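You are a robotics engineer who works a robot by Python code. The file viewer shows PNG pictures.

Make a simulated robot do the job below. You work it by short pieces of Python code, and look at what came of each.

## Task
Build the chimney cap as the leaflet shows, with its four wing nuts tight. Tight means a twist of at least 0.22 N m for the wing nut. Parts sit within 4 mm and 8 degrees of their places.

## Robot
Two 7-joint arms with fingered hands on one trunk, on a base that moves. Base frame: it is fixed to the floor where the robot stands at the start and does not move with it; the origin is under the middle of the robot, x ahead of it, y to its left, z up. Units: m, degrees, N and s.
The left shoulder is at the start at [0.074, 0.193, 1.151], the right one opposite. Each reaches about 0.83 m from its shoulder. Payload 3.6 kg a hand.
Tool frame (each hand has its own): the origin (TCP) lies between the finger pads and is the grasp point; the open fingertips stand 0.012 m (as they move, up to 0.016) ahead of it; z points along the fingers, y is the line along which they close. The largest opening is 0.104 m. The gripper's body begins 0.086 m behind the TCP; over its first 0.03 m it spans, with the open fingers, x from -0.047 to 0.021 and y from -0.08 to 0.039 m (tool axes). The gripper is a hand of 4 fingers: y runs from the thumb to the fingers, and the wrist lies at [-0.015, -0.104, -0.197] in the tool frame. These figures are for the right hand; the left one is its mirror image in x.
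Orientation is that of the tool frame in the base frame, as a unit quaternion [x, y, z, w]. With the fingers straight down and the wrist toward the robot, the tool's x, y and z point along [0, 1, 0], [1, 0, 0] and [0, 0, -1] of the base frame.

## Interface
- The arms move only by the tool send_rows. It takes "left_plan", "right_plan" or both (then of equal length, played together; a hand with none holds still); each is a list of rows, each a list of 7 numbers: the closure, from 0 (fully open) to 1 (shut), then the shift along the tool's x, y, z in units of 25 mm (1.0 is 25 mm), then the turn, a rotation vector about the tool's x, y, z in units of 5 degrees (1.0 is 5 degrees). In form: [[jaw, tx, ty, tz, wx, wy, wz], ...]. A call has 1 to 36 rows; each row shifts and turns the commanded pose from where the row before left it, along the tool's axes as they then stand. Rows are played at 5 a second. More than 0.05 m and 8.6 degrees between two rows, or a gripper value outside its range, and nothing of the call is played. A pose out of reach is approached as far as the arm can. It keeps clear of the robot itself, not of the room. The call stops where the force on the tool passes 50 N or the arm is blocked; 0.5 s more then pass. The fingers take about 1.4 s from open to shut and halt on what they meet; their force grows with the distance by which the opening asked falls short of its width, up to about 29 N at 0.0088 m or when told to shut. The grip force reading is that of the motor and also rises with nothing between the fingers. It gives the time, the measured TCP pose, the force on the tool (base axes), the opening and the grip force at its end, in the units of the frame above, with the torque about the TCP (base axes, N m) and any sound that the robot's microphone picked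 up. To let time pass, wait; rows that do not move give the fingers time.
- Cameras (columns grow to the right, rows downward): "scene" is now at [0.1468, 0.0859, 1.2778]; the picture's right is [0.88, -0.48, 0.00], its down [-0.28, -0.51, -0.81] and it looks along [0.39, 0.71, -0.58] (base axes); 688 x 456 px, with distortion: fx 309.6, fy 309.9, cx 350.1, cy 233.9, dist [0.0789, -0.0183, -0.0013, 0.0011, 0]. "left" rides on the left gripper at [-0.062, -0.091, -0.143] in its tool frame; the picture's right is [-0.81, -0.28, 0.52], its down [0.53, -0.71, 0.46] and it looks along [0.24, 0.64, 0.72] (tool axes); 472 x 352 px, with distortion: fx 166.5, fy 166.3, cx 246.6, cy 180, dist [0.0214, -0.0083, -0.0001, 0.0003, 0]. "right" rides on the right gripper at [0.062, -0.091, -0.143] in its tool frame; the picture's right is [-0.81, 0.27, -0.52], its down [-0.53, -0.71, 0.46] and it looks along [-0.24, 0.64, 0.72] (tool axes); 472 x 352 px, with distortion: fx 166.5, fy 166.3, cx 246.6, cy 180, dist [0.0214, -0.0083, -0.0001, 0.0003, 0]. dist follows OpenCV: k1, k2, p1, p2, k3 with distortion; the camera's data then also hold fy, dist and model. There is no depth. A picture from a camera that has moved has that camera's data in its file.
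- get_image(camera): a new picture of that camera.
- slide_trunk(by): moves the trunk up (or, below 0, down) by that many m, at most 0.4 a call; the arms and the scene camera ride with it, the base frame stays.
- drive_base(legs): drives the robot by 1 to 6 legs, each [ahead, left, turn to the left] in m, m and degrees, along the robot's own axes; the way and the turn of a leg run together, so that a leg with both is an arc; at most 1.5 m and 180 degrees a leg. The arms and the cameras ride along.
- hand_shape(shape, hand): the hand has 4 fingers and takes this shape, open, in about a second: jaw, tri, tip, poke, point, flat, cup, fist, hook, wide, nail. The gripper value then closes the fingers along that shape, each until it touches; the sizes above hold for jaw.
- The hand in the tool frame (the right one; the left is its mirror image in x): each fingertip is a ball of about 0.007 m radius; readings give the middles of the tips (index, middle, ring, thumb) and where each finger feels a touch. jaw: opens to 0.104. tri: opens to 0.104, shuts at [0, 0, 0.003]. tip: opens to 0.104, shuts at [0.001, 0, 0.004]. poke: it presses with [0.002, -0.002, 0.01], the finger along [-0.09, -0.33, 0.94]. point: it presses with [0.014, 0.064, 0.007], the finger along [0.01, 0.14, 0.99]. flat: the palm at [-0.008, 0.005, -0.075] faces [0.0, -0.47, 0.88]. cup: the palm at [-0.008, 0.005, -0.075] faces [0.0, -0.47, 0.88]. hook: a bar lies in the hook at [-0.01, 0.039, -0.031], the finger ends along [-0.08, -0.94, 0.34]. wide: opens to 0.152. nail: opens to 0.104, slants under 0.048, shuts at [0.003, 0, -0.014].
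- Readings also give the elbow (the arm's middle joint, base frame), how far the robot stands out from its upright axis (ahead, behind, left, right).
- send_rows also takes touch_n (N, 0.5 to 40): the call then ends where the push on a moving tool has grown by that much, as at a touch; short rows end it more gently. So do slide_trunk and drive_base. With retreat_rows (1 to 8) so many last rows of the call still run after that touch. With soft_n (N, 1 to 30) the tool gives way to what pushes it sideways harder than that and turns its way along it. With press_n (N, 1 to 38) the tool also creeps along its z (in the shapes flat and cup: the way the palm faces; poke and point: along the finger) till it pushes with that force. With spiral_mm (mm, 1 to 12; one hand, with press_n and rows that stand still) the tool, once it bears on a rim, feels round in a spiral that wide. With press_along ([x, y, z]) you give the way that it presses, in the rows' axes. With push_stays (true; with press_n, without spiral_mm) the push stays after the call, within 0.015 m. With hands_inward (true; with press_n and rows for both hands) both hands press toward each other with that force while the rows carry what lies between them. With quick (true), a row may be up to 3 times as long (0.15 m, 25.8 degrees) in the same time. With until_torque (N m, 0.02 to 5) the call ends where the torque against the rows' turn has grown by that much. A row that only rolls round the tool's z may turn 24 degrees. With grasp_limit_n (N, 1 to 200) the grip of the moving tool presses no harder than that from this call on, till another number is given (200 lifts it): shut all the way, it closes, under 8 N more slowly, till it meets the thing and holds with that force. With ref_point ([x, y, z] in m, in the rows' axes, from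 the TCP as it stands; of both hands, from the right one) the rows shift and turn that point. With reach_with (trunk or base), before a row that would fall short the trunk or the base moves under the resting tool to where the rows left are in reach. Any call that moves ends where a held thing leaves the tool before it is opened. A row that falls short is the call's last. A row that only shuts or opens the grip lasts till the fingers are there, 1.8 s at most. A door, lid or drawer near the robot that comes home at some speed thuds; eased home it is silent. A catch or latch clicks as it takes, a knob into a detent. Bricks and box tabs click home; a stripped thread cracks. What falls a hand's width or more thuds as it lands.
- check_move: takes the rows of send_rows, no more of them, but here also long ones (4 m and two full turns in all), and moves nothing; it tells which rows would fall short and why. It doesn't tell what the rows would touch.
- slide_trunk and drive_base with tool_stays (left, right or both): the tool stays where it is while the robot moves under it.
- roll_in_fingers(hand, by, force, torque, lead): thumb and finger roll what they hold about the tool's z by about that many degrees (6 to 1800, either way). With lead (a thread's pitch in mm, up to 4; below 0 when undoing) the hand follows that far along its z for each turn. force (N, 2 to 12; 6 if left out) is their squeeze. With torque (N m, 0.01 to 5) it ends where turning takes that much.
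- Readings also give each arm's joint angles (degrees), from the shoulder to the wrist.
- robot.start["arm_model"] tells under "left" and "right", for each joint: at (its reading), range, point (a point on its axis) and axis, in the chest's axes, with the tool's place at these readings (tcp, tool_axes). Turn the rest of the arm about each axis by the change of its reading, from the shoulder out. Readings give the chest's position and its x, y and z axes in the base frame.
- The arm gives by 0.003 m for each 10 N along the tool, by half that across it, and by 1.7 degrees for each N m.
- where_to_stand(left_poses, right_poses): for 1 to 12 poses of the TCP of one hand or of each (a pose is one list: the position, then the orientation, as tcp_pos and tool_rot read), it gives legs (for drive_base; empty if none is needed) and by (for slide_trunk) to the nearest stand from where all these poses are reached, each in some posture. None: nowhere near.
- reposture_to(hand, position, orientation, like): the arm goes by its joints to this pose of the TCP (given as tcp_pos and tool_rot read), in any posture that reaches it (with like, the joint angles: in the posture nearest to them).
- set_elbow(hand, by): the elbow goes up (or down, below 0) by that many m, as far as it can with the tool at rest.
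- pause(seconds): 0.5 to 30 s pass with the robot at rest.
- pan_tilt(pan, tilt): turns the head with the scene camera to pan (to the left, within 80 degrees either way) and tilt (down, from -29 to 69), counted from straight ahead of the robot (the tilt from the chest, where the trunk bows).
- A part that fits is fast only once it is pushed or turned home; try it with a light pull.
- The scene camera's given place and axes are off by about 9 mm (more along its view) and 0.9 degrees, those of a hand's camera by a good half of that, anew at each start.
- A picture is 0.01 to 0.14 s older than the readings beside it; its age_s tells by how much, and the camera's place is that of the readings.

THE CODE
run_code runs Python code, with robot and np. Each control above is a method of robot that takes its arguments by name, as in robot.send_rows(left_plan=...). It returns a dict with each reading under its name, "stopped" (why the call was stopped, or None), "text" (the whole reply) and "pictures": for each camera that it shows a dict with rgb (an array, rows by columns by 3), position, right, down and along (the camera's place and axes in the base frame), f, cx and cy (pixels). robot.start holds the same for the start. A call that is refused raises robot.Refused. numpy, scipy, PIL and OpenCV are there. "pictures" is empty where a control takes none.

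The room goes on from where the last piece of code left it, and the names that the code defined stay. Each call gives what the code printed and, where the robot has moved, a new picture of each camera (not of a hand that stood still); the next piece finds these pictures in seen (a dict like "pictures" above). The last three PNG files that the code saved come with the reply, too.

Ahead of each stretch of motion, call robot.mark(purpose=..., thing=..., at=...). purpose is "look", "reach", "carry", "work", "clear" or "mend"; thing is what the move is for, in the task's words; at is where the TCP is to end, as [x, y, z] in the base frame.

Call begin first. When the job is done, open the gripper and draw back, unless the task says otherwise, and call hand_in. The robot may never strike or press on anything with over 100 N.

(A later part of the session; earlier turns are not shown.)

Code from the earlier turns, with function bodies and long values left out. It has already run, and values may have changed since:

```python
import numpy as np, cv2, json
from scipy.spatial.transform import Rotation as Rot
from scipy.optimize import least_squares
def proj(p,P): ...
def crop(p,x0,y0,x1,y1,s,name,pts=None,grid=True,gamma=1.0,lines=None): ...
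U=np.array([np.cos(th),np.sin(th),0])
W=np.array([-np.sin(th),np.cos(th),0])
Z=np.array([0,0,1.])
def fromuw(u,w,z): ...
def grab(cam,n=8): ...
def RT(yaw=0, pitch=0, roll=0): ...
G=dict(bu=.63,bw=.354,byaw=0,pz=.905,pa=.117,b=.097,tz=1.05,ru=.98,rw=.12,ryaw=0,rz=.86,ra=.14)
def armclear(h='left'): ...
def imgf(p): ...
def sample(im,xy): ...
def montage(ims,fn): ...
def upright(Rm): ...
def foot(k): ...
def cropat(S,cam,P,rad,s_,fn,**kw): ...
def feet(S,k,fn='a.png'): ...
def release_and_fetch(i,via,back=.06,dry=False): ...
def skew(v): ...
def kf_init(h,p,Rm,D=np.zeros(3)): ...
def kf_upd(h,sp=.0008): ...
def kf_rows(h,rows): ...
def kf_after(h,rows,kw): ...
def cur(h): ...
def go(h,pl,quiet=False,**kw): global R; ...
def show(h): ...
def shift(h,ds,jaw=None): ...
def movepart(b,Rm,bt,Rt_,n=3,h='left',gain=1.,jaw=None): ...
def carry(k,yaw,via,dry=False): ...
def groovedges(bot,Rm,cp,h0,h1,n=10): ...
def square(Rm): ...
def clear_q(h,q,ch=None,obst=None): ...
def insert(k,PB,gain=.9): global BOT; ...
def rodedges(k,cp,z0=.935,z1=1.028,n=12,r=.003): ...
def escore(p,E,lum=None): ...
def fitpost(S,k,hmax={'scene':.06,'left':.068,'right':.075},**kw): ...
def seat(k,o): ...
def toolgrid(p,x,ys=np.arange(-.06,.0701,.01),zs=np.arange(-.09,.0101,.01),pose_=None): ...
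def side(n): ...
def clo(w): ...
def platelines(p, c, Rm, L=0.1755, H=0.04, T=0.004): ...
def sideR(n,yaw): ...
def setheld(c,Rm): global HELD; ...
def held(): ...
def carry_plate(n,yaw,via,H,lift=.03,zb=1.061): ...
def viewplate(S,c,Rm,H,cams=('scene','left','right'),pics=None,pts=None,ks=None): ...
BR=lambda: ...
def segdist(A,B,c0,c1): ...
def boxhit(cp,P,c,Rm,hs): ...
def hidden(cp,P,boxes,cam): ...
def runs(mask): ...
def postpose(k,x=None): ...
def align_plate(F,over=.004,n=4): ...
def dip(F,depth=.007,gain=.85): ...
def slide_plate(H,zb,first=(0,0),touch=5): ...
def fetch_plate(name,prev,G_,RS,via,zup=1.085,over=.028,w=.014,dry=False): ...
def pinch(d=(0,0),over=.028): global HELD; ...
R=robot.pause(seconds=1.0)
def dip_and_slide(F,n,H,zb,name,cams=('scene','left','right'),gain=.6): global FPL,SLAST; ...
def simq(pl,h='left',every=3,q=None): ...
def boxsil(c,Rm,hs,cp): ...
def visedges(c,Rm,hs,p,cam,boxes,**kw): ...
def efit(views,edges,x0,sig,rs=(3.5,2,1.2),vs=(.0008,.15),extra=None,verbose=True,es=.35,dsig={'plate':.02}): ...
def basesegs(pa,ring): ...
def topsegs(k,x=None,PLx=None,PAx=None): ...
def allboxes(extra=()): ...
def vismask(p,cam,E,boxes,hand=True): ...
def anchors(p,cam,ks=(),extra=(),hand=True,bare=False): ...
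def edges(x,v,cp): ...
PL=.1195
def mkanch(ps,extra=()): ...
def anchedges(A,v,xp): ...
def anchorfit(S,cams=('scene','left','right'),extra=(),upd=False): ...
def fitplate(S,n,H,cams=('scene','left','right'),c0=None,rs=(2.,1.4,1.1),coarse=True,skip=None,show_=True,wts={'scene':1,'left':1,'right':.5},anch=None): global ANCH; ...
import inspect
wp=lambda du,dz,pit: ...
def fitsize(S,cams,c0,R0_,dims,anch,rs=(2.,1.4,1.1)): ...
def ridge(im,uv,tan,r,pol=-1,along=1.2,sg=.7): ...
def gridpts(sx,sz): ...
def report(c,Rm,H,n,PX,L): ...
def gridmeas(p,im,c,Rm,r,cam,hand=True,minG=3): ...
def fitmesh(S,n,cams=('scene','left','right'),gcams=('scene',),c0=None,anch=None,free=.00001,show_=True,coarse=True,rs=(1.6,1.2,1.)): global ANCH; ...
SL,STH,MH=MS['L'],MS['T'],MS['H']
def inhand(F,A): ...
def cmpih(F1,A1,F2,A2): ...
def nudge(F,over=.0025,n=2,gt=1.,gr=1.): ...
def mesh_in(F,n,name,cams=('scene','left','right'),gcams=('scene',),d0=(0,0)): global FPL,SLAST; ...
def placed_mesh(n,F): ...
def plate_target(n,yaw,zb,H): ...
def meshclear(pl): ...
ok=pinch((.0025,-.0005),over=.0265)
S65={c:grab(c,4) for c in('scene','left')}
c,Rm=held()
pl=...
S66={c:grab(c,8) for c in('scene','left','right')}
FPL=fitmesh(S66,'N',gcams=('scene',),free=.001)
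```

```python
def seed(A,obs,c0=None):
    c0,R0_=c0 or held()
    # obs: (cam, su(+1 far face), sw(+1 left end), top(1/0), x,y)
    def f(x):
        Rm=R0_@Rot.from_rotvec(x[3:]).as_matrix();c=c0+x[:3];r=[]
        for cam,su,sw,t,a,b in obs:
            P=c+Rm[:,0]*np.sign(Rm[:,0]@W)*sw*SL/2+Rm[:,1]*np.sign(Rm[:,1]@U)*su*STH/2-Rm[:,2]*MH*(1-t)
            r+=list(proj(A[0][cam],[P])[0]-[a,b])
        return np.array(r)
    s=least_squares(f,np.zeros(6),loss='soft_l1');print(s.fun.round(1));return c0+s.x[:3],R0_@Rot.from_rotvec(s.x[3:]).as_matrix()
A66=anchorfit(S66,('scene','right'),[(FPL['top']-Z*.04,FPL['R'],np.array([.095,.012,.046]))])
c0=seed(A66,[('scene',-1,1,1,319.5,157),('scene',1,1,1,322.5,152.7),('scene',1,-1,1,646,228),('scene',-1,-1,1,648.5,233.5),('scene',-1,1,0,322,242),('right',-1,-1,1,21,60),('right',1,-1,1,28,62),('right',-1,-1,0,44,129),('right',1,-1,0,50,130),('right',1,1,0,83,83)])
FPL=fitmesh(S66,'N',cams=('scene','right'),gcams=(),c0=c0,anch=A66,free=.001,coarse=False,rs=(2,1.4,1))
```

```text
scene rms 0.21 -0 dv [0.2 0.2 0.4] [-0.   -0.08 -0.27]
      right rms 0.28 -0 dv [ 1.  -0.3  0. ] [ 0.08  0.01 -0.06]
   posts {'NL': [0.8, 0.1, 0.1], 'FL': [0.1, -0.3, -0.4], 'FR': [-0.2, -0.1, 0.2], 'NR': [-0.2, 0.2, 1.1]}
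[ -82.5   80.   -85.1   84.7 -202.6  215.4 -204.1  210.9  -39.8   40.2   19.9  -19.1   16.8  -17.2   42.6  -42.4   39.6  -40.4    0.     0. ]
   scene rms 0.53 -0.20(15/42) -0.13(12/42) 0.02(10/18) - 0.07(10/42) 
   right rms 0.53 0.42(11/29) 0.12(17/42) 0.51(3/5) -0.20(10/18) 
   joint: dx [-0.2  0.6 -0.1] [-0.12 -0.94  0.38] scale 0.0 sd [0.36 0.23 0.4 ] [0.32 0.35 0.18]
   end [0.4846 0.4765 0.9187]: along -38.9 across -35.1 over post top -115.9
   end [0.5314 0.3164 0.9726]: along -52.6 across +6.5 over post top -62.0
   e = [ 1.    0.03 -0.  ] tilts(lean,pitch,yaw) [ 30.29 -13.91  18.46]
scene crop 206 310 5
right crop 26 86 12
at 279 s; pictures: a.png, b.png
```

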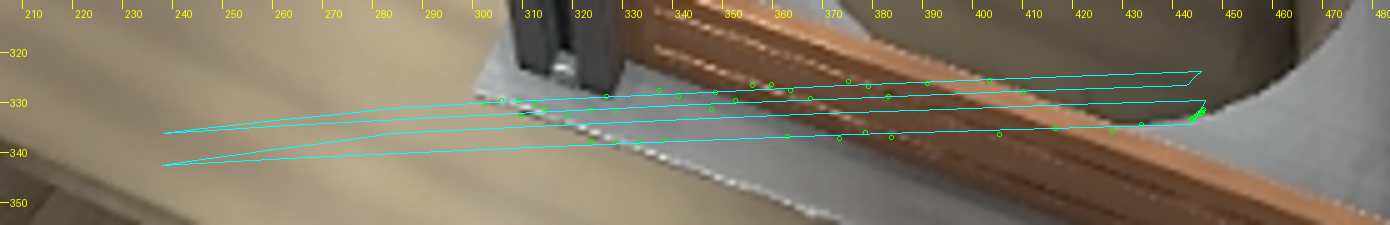

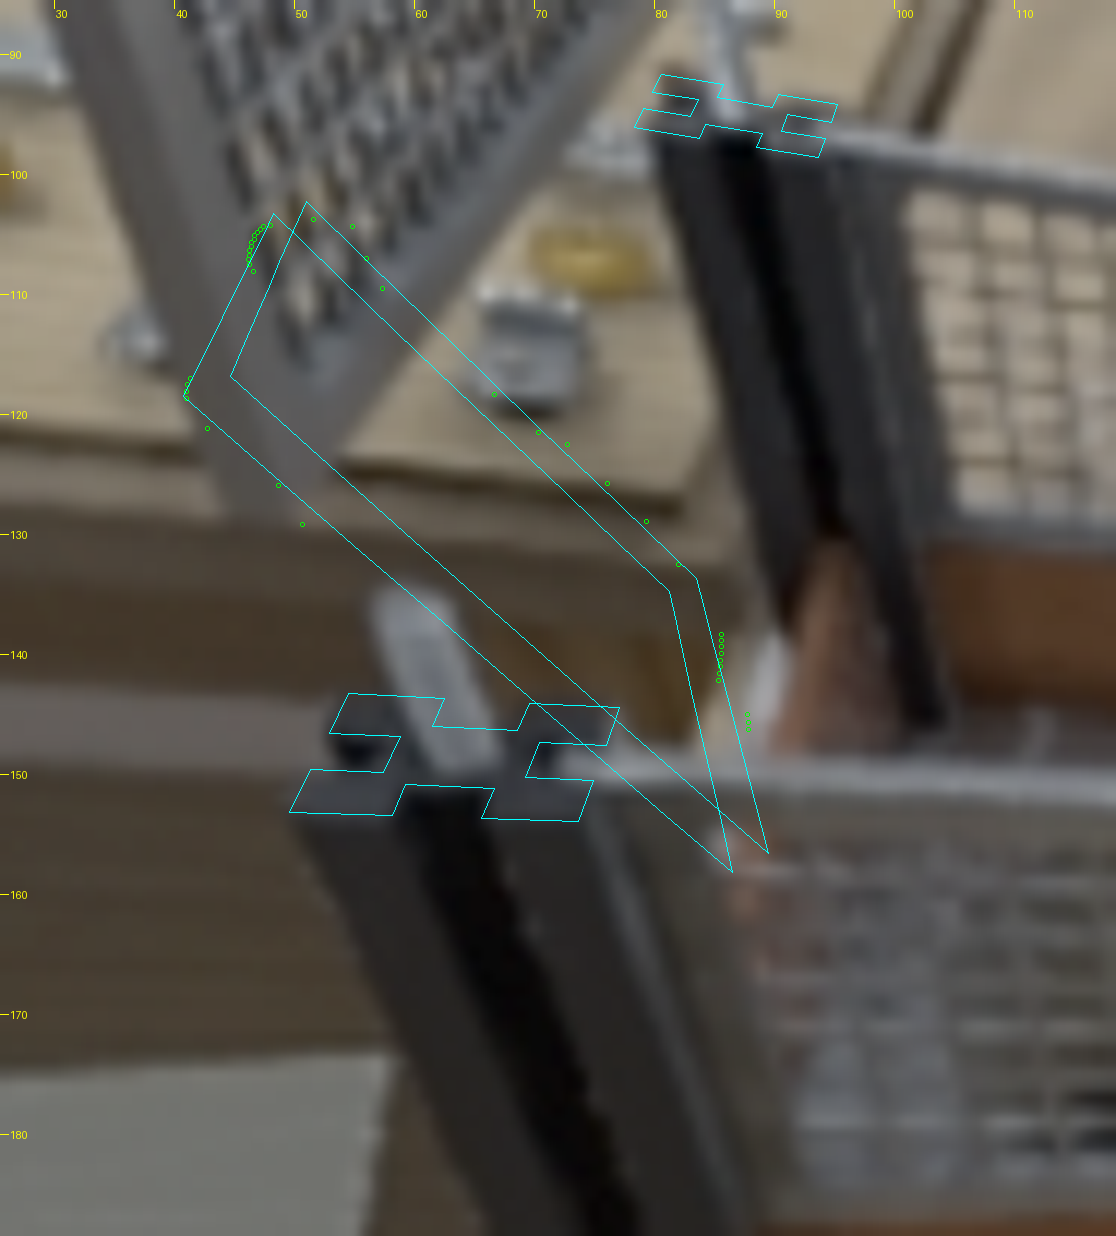

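```python
def seed(A,obs,c0=None):
    c0,R0_=c0 or held()
    def f(x):
        Rm=R0_@Rot.from_rotvec(x[3:]).as_matrix();c=c0+x[:3];r=[]
        for cam,su,sw,t,a,b in obs:
            P=c+Rm[:,0]*np.sign(Rm[:,0]@W)*sw*SL/2+Rm[:,1]*np.sign(Rm[:,1]@U)*su*STH/2-Rm[:,2]*MH*(1-t)
            r+=list(np.ravel(proj(A[0][cam],P))-[a,b])
        return np.array(r)
    s=least_squares(f,np.zeros(6),loss='soft_l1');print(s.fun.round(1));return c0+s.x[:3],R0_@Rot.from_rotvec(s.x[3:]).as_matrix()
c0=seed(A66,[('scene',-1,1,1,319.5,157),('scene',1,1,1,322.5,152.7),('scene',1,-1,1,646,228),('scene',-1,-1,1,648.5,233.5),('scene',-1,1,0,322,242),('right',-1,-1,1,21,60),('right',1,-1,1,28,62),('right',-1,-1,0,44,129),('right',1,-1,0,50,130),('right',1,1,0,83,83)])
FPL=fitmesh(S66,'N',cams=('scene','right'),gcams=(),c0=c0,anch=A66,free=.001,coarse=False,rs=(2,1.4,1))
```

```text
[-1.4 -0.6 -0.8 -0.2  0.2 -0.5  0.3  1.   0.6  0.3  0.1  0.4  0.6  0.3 -0.2  0.1 -0.3 -0.1  0.4  1.1]
   scene rms 0.20 -0.11(11/11) 0.07(14/14) -0.01(41/42) 0.01(18/18) -0.09(16/18) -0.05(12/12) 0.00(14/14) 
   right rms 0.29 -0.02(40/42) -0.07(16/18) 0.12(16/18) 0.11(9/9) 
   joint: dx [-0.  -0.6  0.7] [ 0.67 -0.08 -0.05] scale -0.0006 sd [0.13 0.13 0.08] [0.16 0.07 0.09]
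   end [0.5187 0.4345 1.0608]: along +4.2 across -2.3 over post top +26.2
   end [0.517  0.2593 1.062 ]: along +4.0 across -9.7 over post top +27.4
   e = [ 1.    0.03 -0.  ] tilts(lean,pitch,yaw) [-2.52 -0.33 -2.42]
scene crop 280 132 3
right crop 0 17 8
at 279 s; pictures: a.png, b.png
```

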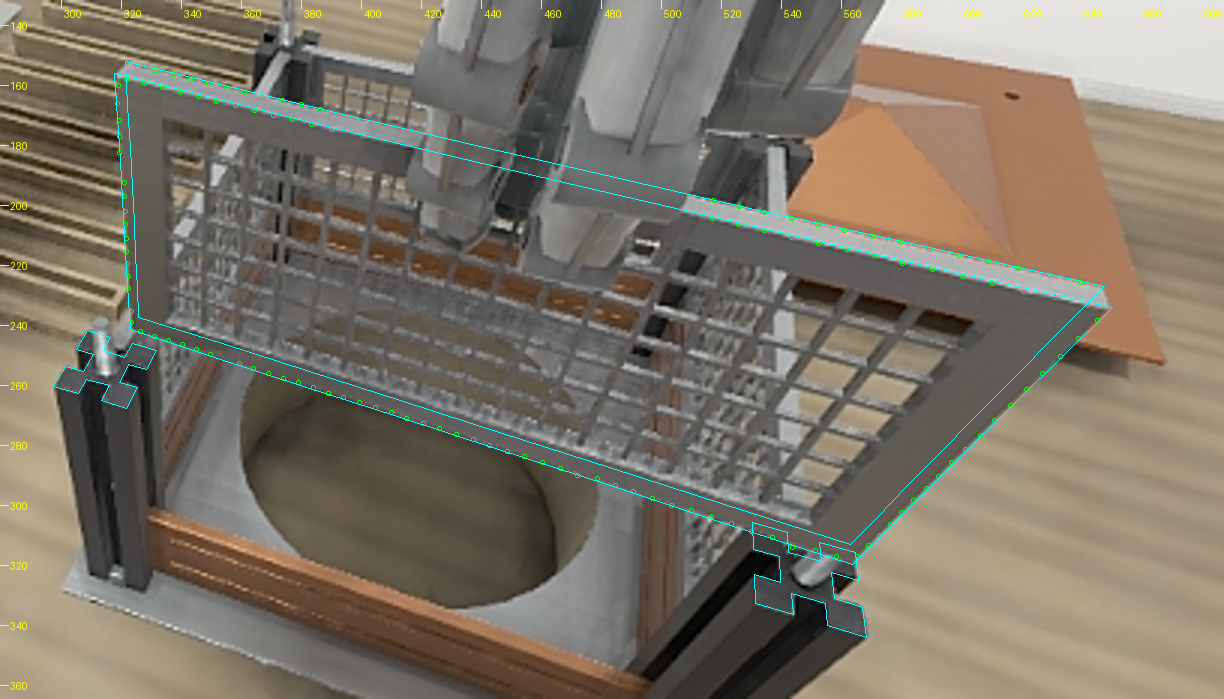

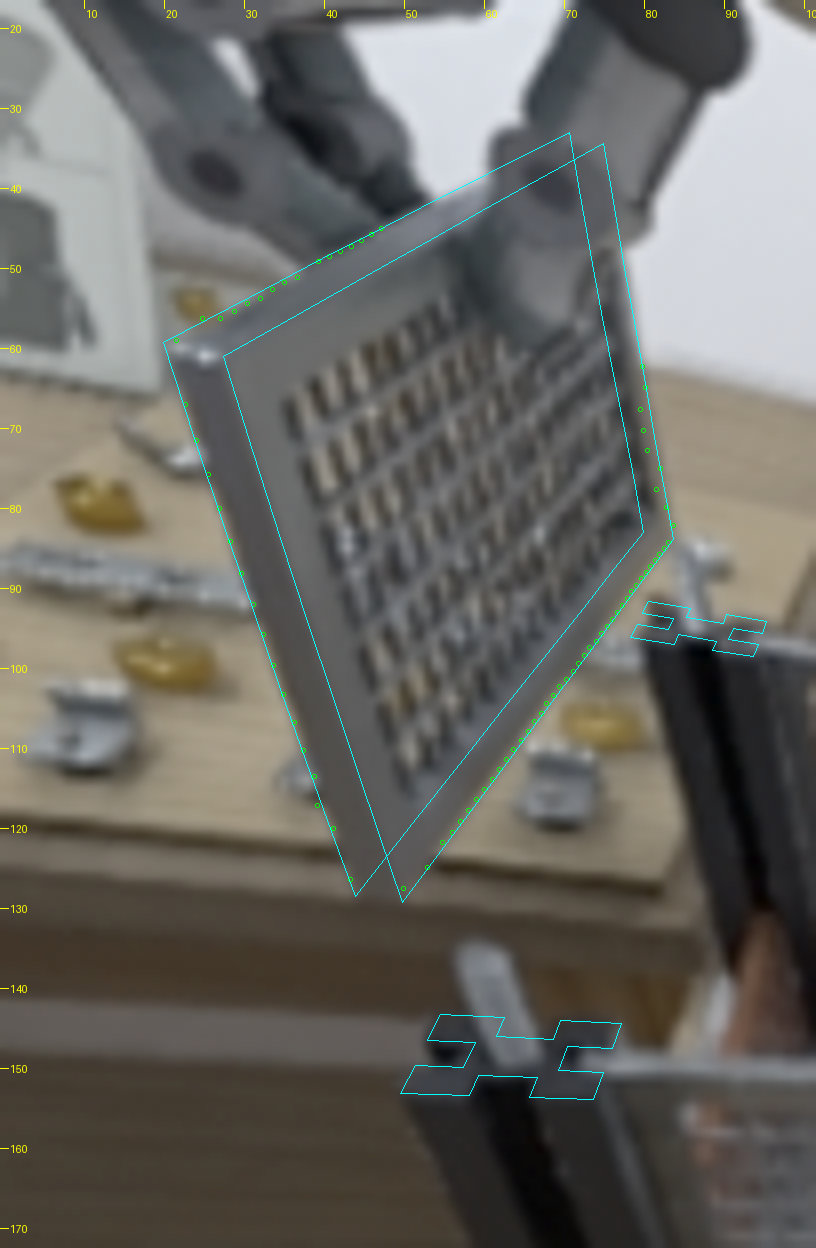

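```python
F=FPL;setheld(F['top'],F['R'])
pl=movepart(F['bot'],F['R'],F['mid']+Z*1.056,F['Rt'],n=3)
dz=1.056-(G['pz']+PL+.0035)
pl+=[(pl[-1][0]-Z*dz*t,pl[-1][1],1) for t in(.55,1)]
go('left',pl)
S67={c:grab(c,8) for c in('scene','right')}
FPL=fitmesh(S67,'N',cams=('scene','right'),gcams=(),free=.001,rs=(2,1.4,1))
```

```text
t=280.7 stop=None left uw=[0.5251 0.355  1.1104] F(uwz)=[-0.3 -0.  -1.3] T=[-0.03 -0.01 -0.03] w=0.0007 ff=20.1 q=[126.4, 24.6, -71.7, 98.3, 144.9, -110.1, -81.7]
    left_touch: [[-0.0086, 0.0018, 0.0046], [0.0117, 0.0024, 0.0028], -, [0.0007, -0.0029, 0.0036]]
      scene rms 0.12 0. dv [0.1 0.3 0.3] [ 0.02 -0.07 -0.21]
      right rms 0.27 -0 dv [ 0.7 -0.5  0. ] [ 0.07  0.03 -0.06]
   posts {'NL': [0.9, 0.1, 0.1], 'FL': [-0.0, -0.7, 0.2], 'FR': [-0.3, -0.3, 0.8], 'NR': [0.0, 0.1, 1.9]}
   scene rms 0.22 0.10(9/12) -0.06(13/14) 0.01(38/42) -0.02(18/18) -0.01(18/18) -0.15(12/12) -0.00(14/14) 
   right rms 0.34 0.07(42/42) 0.01(27/29) -0.03(12/15) -0.31(6/7) 
   joint: dx [-0.8  1.3  1.4] [ 0.31 -0.79 -1.02] scale -0.0005 sd [0.13 0.12 0.09] [0.16 0.08 0.08]
   end [0.5238 0.4385 1.0374]: along +0.3 across +2.8 over post top +2.8
   end [0.5276 0.2633 1.0394]: along +0.3 across +0.9 over post top +4.8
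   e = [ 1.    0.03 -0.  ] tilts(lean,pitch,yaw) [ 0.39 -0.64 -0.62]
scene crop 278 156 3
right crop 21 32 9
at 281 s; pictures: scene, left, a.png, b.png
```

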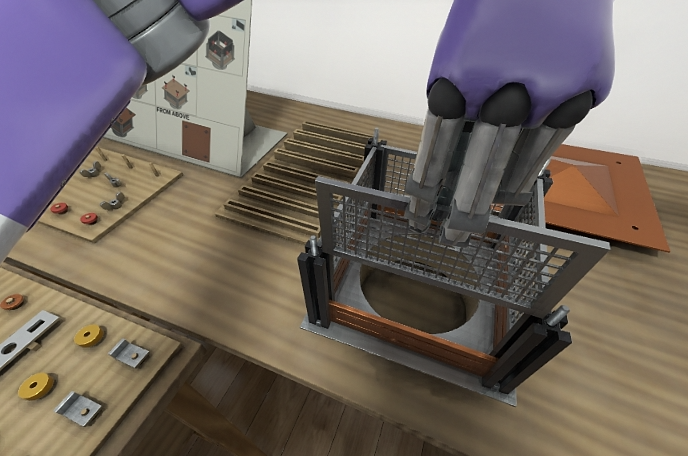

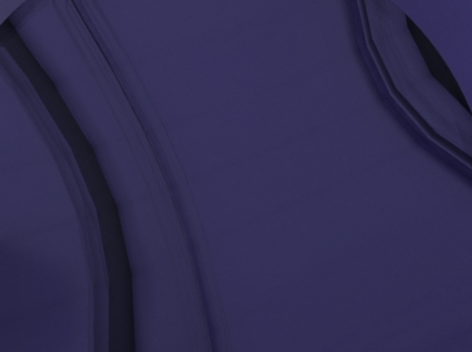

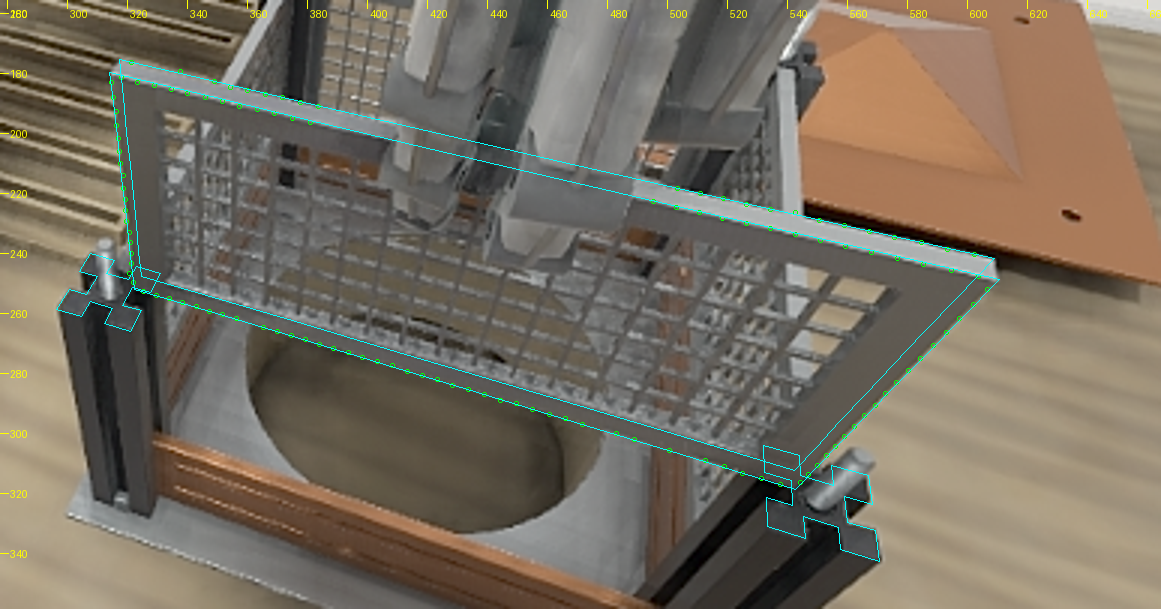

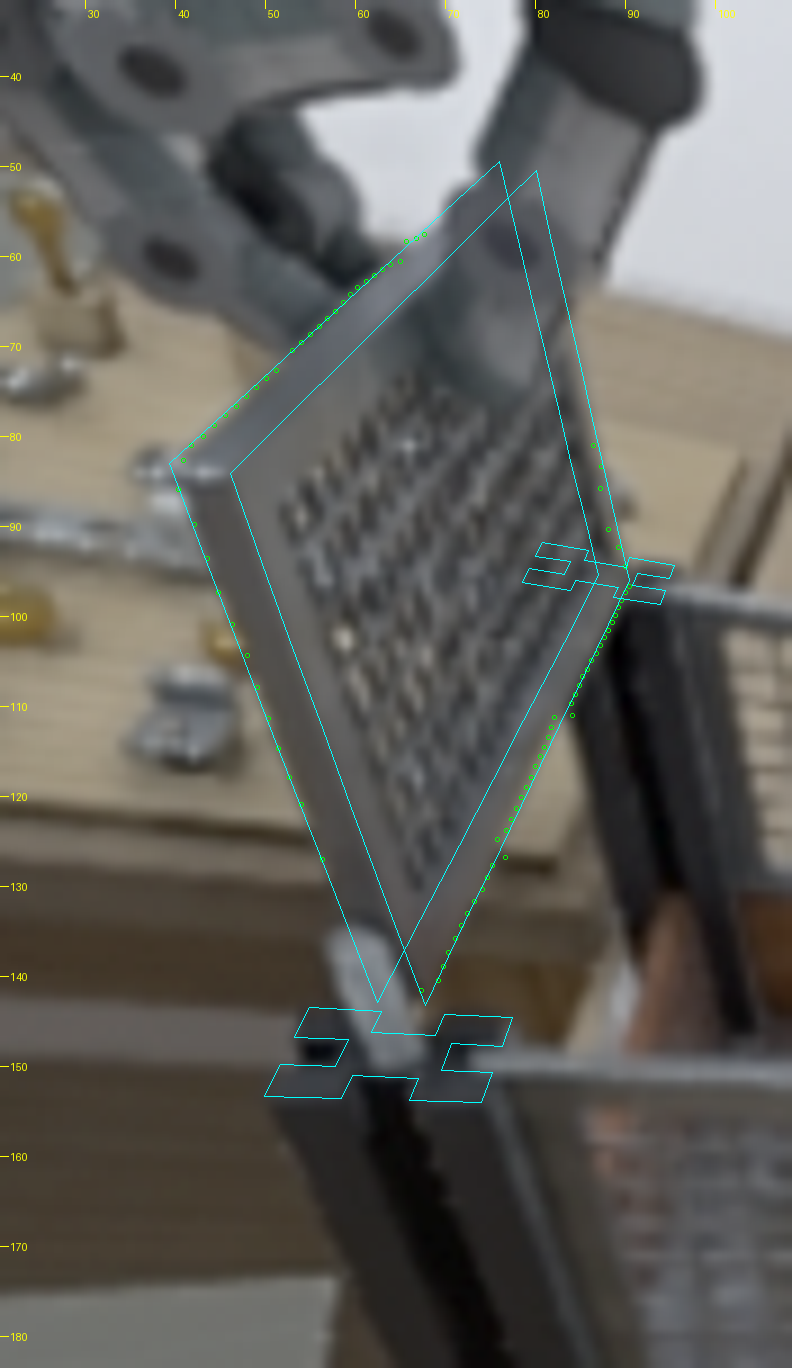

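```python
nudge(FPL,over=.0028)
S68={c:grab(c,8) for c in('scene','right')}
FPL=fitmesh(S68,'N',cams=('scene','right'),gcams=(),free=.001,rs=(2,1.4,1),show_=False)
src=inspect.getsource(mesh_in).replace("viewplate(SLAST,side(n)+Z*(zb+MH),F['Rt'],MH,ks=ENDS[n])","viewplate(SLAST,side(n)+Z*(zb+MH),F['Rt'],MH,ks=ENDS[n],cams=cams)");exec(src)
if abs(FPL['ac']).max()<.00065: print(mesh_in(FPL,'N','mesh panel 4',cams=('scene','right'),gcams=()))
```

```text
t=281.3 stop=None left uw=[0.5237 0.3554 1.1103] F(uwz)=[-0.4 -0.3 -1.4] T=[ 0.01 -0.01  0.02] w=0.001 ff=19.9 q=[126.2, 24.6, -71.8, 98.3, 145.3, -109.8, -81.1]
    left_touch: [[-0.0074, 0.0017, 0.0031], [0.0109, 0.0027, 0.0018], -, [0.0009, -0.0033, 0.0029]]
      scene rms 0.11 0. dv [-0.   0.2  0.3] [ 0.01 -0.06 -0.21]
      right rms 0.33 -0 dv [ 0.7 -0.5  0. ] [ 0.09  0.03 -0.06]
   posts {'NL': [0.8, 0.1, 0.3], 'FL': [-0.0, -0.7, 0.2], 'FR': [-0.3, -0.4, 0.9], 'NR': [-0.0, 0.0, 2.2]}
   scene rms 0.23 0.09(12/12) -0.12(14/14) 0.01(39/42) -0.00(18/18) 0.02(17/18) -0.11(12/12) 0.12(14/14) 
   right rms 0.32 -0.01(40/42) -0.03(4/5) 0.24(4/4) 0.13(19/19) -0.10(12/15) 0.68(5/7) 
   joint: dx [ 1.1  0.2 -0.4] [0.04 0.   0.84] scale -0.0008 sd [0.14 0.13 0.09] [0.17 0.08 0.08]
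   end [0.5199 0.438  1.0372]: along +0.6 across -1.1 over post top +2.6
   end [0.5278 0.263  1.0386]: along +0.6 across +1.2 over post top +4.0
   e = [ 1.    0.03 -0.  ] tilts(lean,pitch,yaw) [-0.12 -0.45  0.75]
at 281 s; pictures: scene
```

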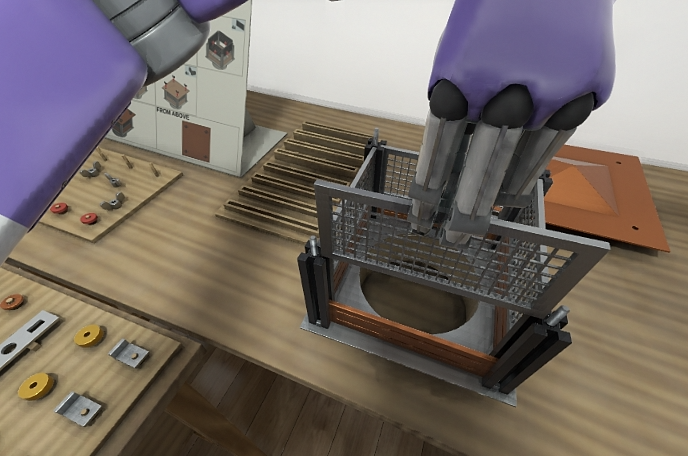

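```python
S69={c:grab(c,8) for c in('scene','right')}
FPL=fitmesh(S69,'N',cams=('scene','right'),gcams=(),free=.001,rs=(2,1.4,1),c0=(FPL['top'],FPL['R']),coarse=False)
```

```text
scene rms 0.11 0. dv [0.  0.2 0.3] [ 0.01 -0.06 -0.2 ]
      right rms 0.34 -0 dv [ 0.7 -0.5  0. ] [ 0.09  0.03 -0.08]
   posts {'NL': [0.8, 0.1, 0.3], 'FL': [0.0, -0.8, 0.2], 'FR': [-0.3, -0.4, 0.9], 'NR': [-0.0, 0.0, 2.1]}
   scene rms 0.23 0.09(12/12) -0.12(14/14) 0.01(39/42) -0.02(18/18) 0.03(17/18) -0.11(12/12) 0.11(14/14) 
   right rms 0.30 -0.01(39/42) -0.01(3/4) 0.25(3/3) 0.13(19/19) -0.10(12/15) 0.68(5/7) 
   joint: dx [0. 0. 0.] [-0.02  0.01 -0.01] scale -0.0008 sd [0.14 0.13 0.09] [0.17 0.08 0.08]
   end [0.5199 0.438  1.0373]: along +0.6 across -1.0 over post top +2.7
   end [0.5278 0.263  1.0386]: along +0.6 across +1.2 over post top +4.0
   e = [ 1.    0.03 -0.  ] tilts(lean,pitch,yaw) [-0.14 -0.44  0.73]
scene crop 276 160 3
right crop 23 32 9
at 281 s; pictures: a.png, b.png
```

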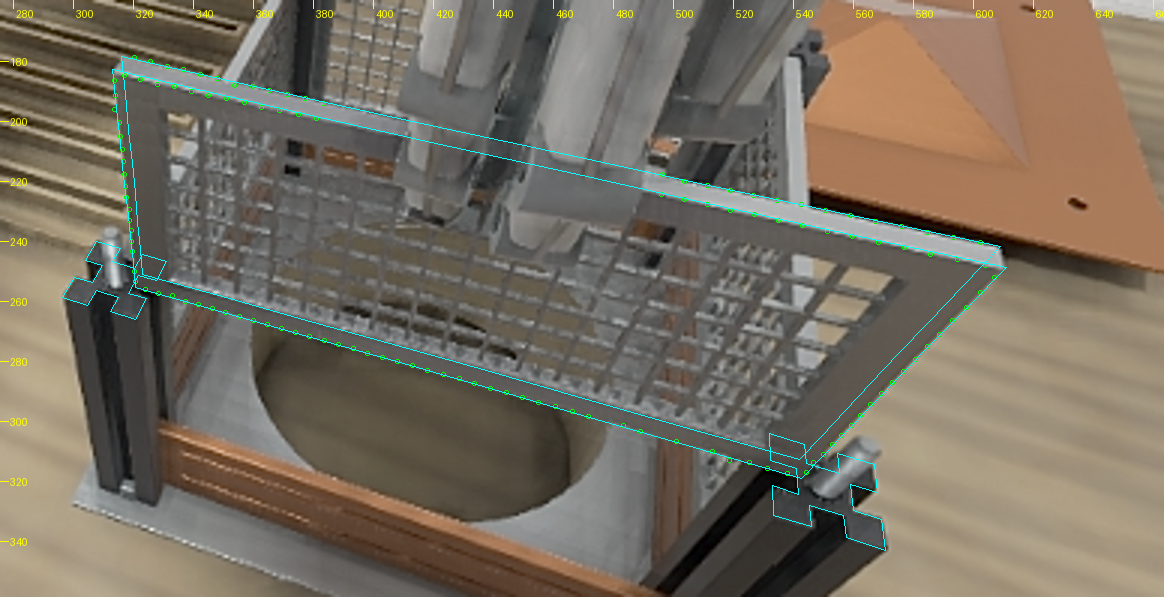

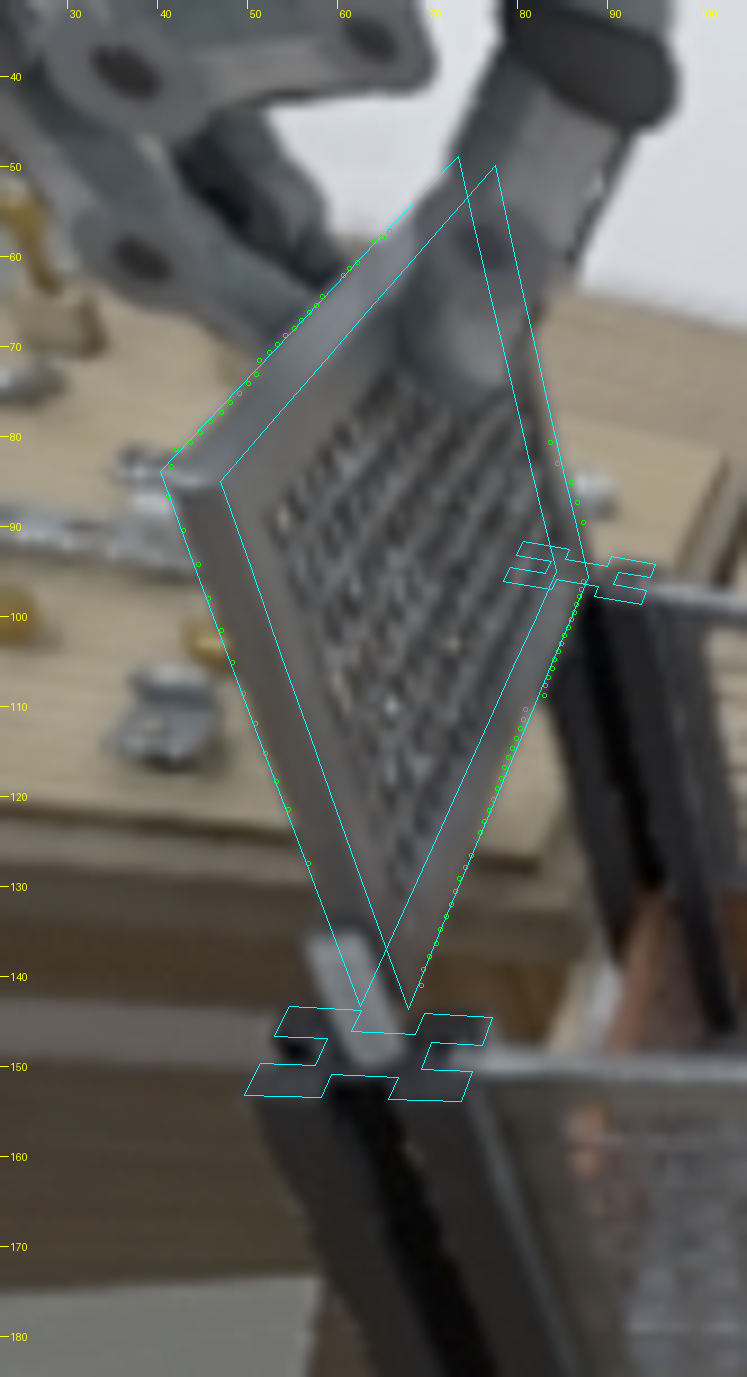

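```python
nudge(FPL,over=.0026,gr=.95,gt=.6)
S70={c:grab(c,8) for c in('scene','right')}
FPL=fitmesh(S70,'N',cams=('scene','right'),gcams=(),free=.001,rs=(2,1.4,1),show_=False)
if abs(FPL['ac']).max()<.0009:
    m_=-FPL['ac'].mean()*FPL['Rt'][:,1]
    print(mesh_in(FPL,'N','mesh panel 4',cams=('scene','right'),gcams=(),d0=(m_@U,m_@W)))
```

```text
t=282.0 stop=None left uw=[0.5237 0.3555 1.111 ] F(uwz)=[-0.3 -0.8 -1.5] T=[0.02 0.03 0.01] w=0.001 ff=20.4 q=[126.4, 24.1, -72.0, 98.4, 145.1, -110.2, -80.8]
    left_touch: [[-0.0079, 0.0021, 0.0021], [0.0113, 0.0028, 0.003], -, [0.0013, -0.0032, 0.0027]]
      scene rms 0.17 -0 dv [0.1 0.2 0.1] [ 0.01 -0.06 -0.2 ]
      right rms 0.32 -0 dv [ 0.7 -0.4  0. ] [ 0.08  0.03 -0.06]
   posts {'NL': [0.8, 0.2, 0.5], 'FL': [0.0, -0.8, -0.1], 'FR': [-0.2, -0.1, 0.7], 'NR': [-0.1, 0.1, 2.4]}
   scene rms 0.21 -0.00(12/12) -0.11(13/14) 0.00(37/42) 0.01(17/18) -0.01(17/18) -0.16(12/12) 0.11(14/14) 
   right rms 0.33 -0.12(40/42) -0.01(4/4) 0.12(19/19) -0.13(13/14) 0.63(7/7) 
   joint: dx [ 0.2 -0.9 -1. ] [ 0.24 -0.29  0.09] scale -0.0005 sd [0.14 0.12 0.09] [0.17 0.08 0.08]
   end [0.5203 0.4385 1.0377]: along +0.2 across -0.7 over post top +3.1
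   end [0.5268 0.2634 1.0374]: along +0.2 across +0.3 over post top +2.8
   e = [ 1.    0.03 -0.  ] tilts(lean,pitch,yaw) [0.32 0.11 0.32]
t=283.0 stop=None left uw=[0.5227 0.3542 1.1006] F(uwz)=[ 0.6  0.  -0.6] T=[ 0.02  0.   -0.01] w=0.0018 ff=20.7 q=[125.2, 24.4, -72.3, 99.1, 144.0, -109.7, -81.2]
    left_touch: [[-0.0048, 0.0021, 0.0029], [0.0112, 0.0027, 0.0031], -, [0.002, -0.0031, 0.0026]]
      scene rms 0.21 -0 dv [0.7 0.4 0.3] [ 0.01 -0.16 -0.31]
      right rms 0.33 0. dv [ 0.3 -0.3 -0.5] [0.03 0.15 0.16]
   posts {'NL': [-0.1, 0.9, 12.0], 'FL': [-0.1, -0.4, -0.0], 'FR': [-0.1, -0.1, 0.3], 'NR': [-0.1, -0.0, 3.8]}
   scene rms 0.28 0.11(12/12) -0.12(12/12) -0.11(39/40) 0.09(5/17) 0.10(11/17) -0.13(12/12) 0.13(14/14) 
   right rms 0.44 0.30(20/38) -0.63(4/4) -0.23(3/3) -0.08(15/19) 0.34(4/12) -0.23(7/8) 
   joint: dx [0.1 0.7 1.5] [4.21 1.16 0.51] scale 0.0005 sd [0.24 0.13 0.12] [0.18 0.17 0.16]
   end [0.525  0.4385 1.0304]: along +0.7 across +3.1 over post top -4.2
   end [0.533  0.2635 1.0274]: along +0.6 across +6.7 over post top -7.2
   e = [ 1.    0.03 -0.  ] tilts(lean,pitch,yaw) [4.56 1.04 1.13]
NOT IN 1.0376908806378198 -0.005680113294931066
scene crop 278 170 3
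left crop 150 138 6
right crop 26 36 9
False
at 283 s; pictures: scene, left, a.png, b.png, c.png
```

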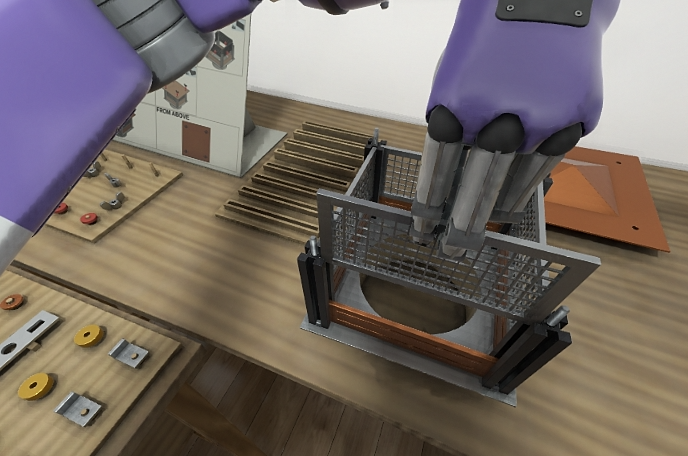

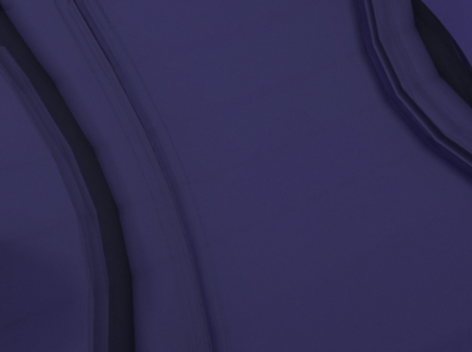

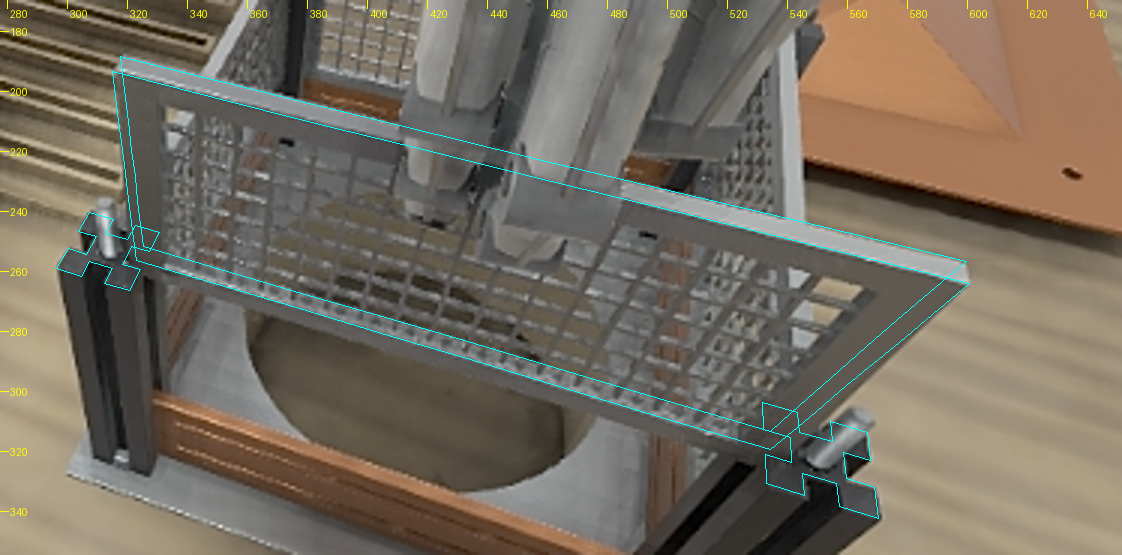

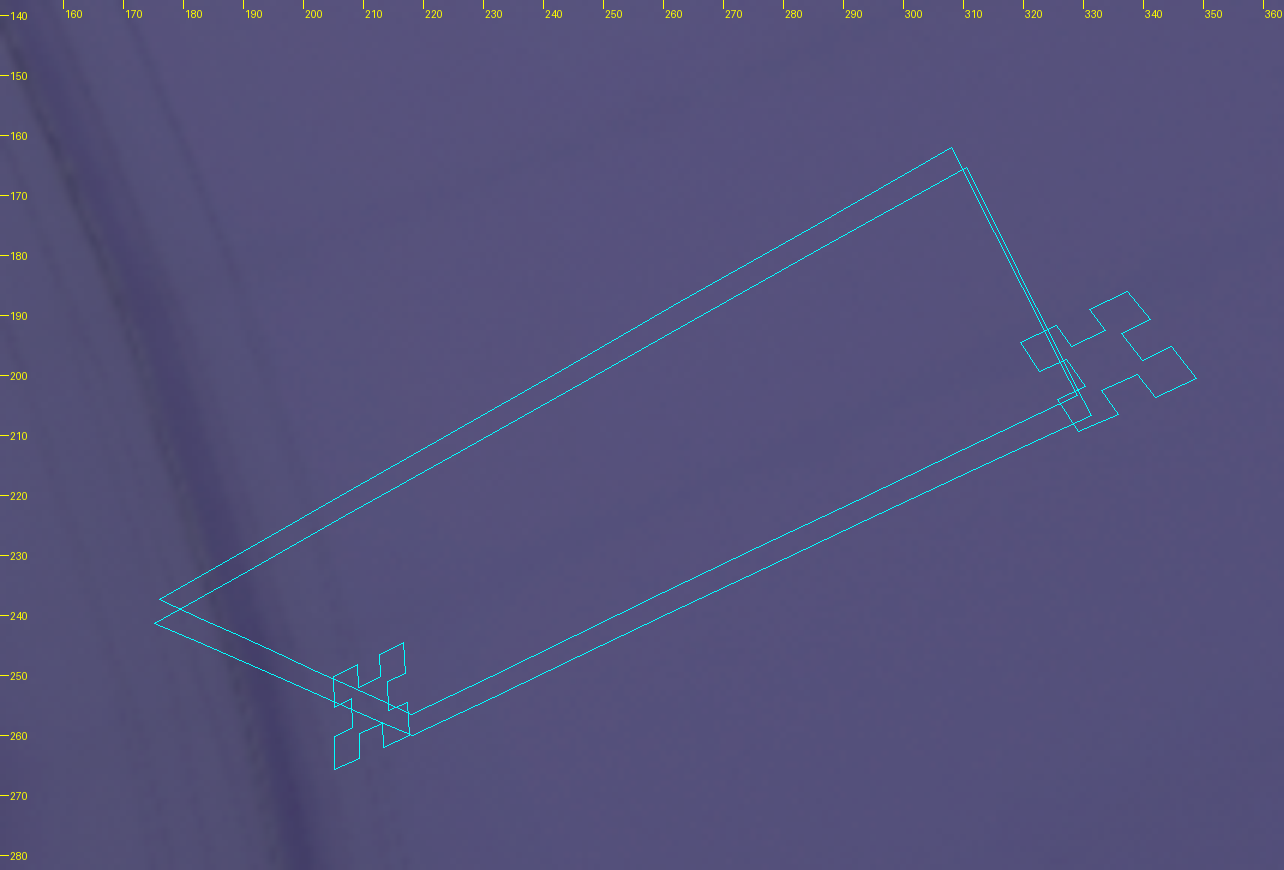

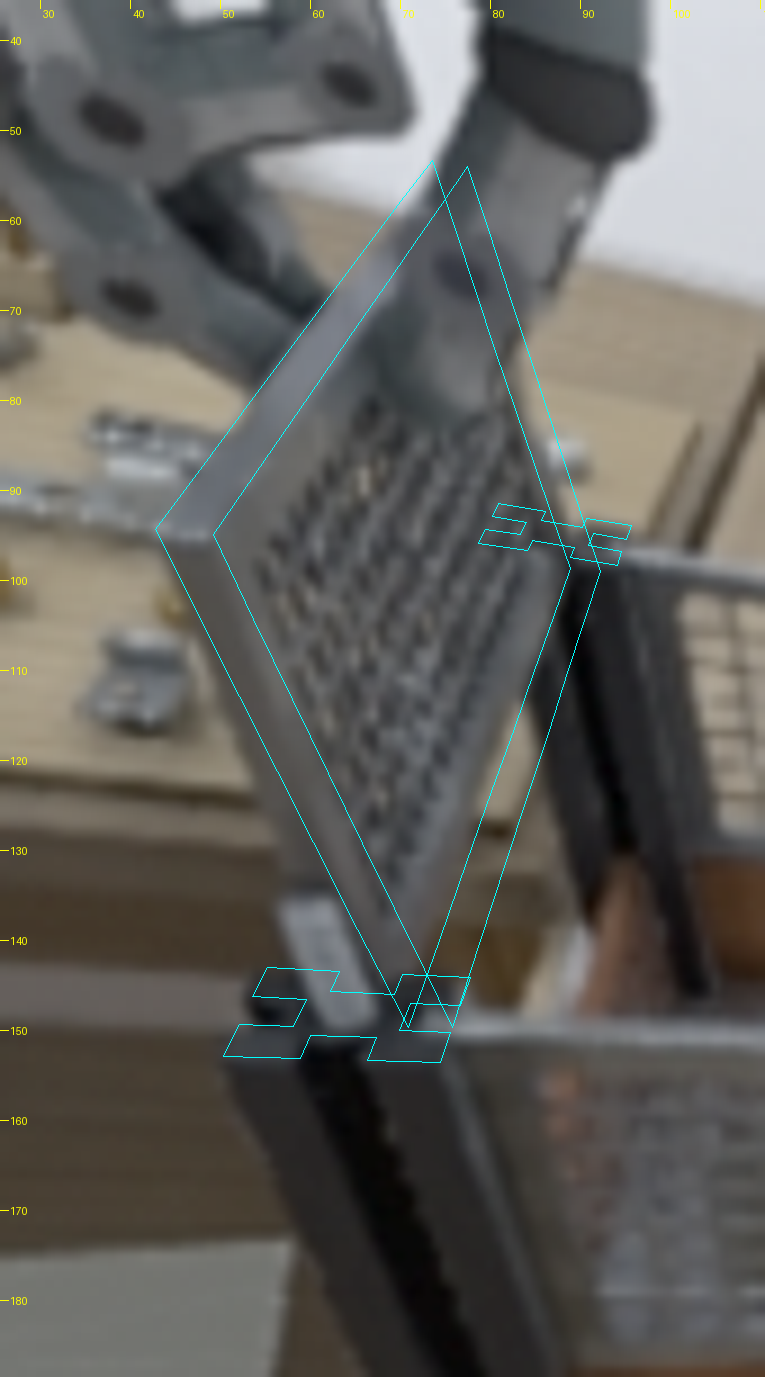

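```python
S71={c:grab(c,8) for c in('scene','right')}
A71=({'scene':A66[0]['scene'],'right':A66[0]['right']},A66[1],None)
A71=anchorfit(S71,('scene','right'),[(FPL['top']-Z*.04,FPL['Rt'],np.array([.097,.012,.046]))])
FPL=fitmesh(S71,'N',cams=('scene','right'),gcams=(),free=.001,rs=(3,2,1.4,1),c0=(FPL['top'],FPL['Rt']@Rot.from_rotvec([0,.7,.8],degrees=True).as_matrix()),coarse=False,anch=A71,show_=True)
crop(S71['scene'],292,225,345,285,14,'c.png',gamma=.6)
```

```text
scene rms 0.17 0. dv [-0.   0.1  0.3] [-0.01 -0.05 -0.16]
      right rms 0.30 -0 dv [ 0.9 -0.5 -0.1] [ 0.08  0.01 -0.04]
   posts {'NL': [0.6, 0.2, 0.1], 'FL': [-0.0, -0.7, 0.0], 'FR': [-0.2, -0.1, 0.1], 'NR': [-0.1, -0.0, 1.3]}
   scene rms 0.22 0.11(12/12) -0.12(12/12) 0.02(35/40) 0.01(16/17) -0.07(18/18) -0.12(12/12) 0.13(14/14) 
   right rms 0.36 -0.10(34/38) 0.07(9/9) 0.02(16/19) -0.21(11/12) 0.89(5/6) 
   joint: dx [-0.5  0.4  0.1] [ 0.17  0.09 -0.08] scale -0.0007 sd [0.17 0.13 0.1 ] [0.19 0.11 0.11]
   end [0.5201 0.4385 1.03  ]: along +0.1 across -0.6 over post top -4.6
   end [0.5267 0.2635 1.0276]: along +0.1 across +0.0 over post top -7.0
   e = [ 1.    0.03 -0.  ] tilts(lean,pitch,yaw) [0.17 0.79 0.2 ]
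scene crop 279 168 3
right crop 25 36 9
at 283 s; pictures: a.png, b.png, c.png
```

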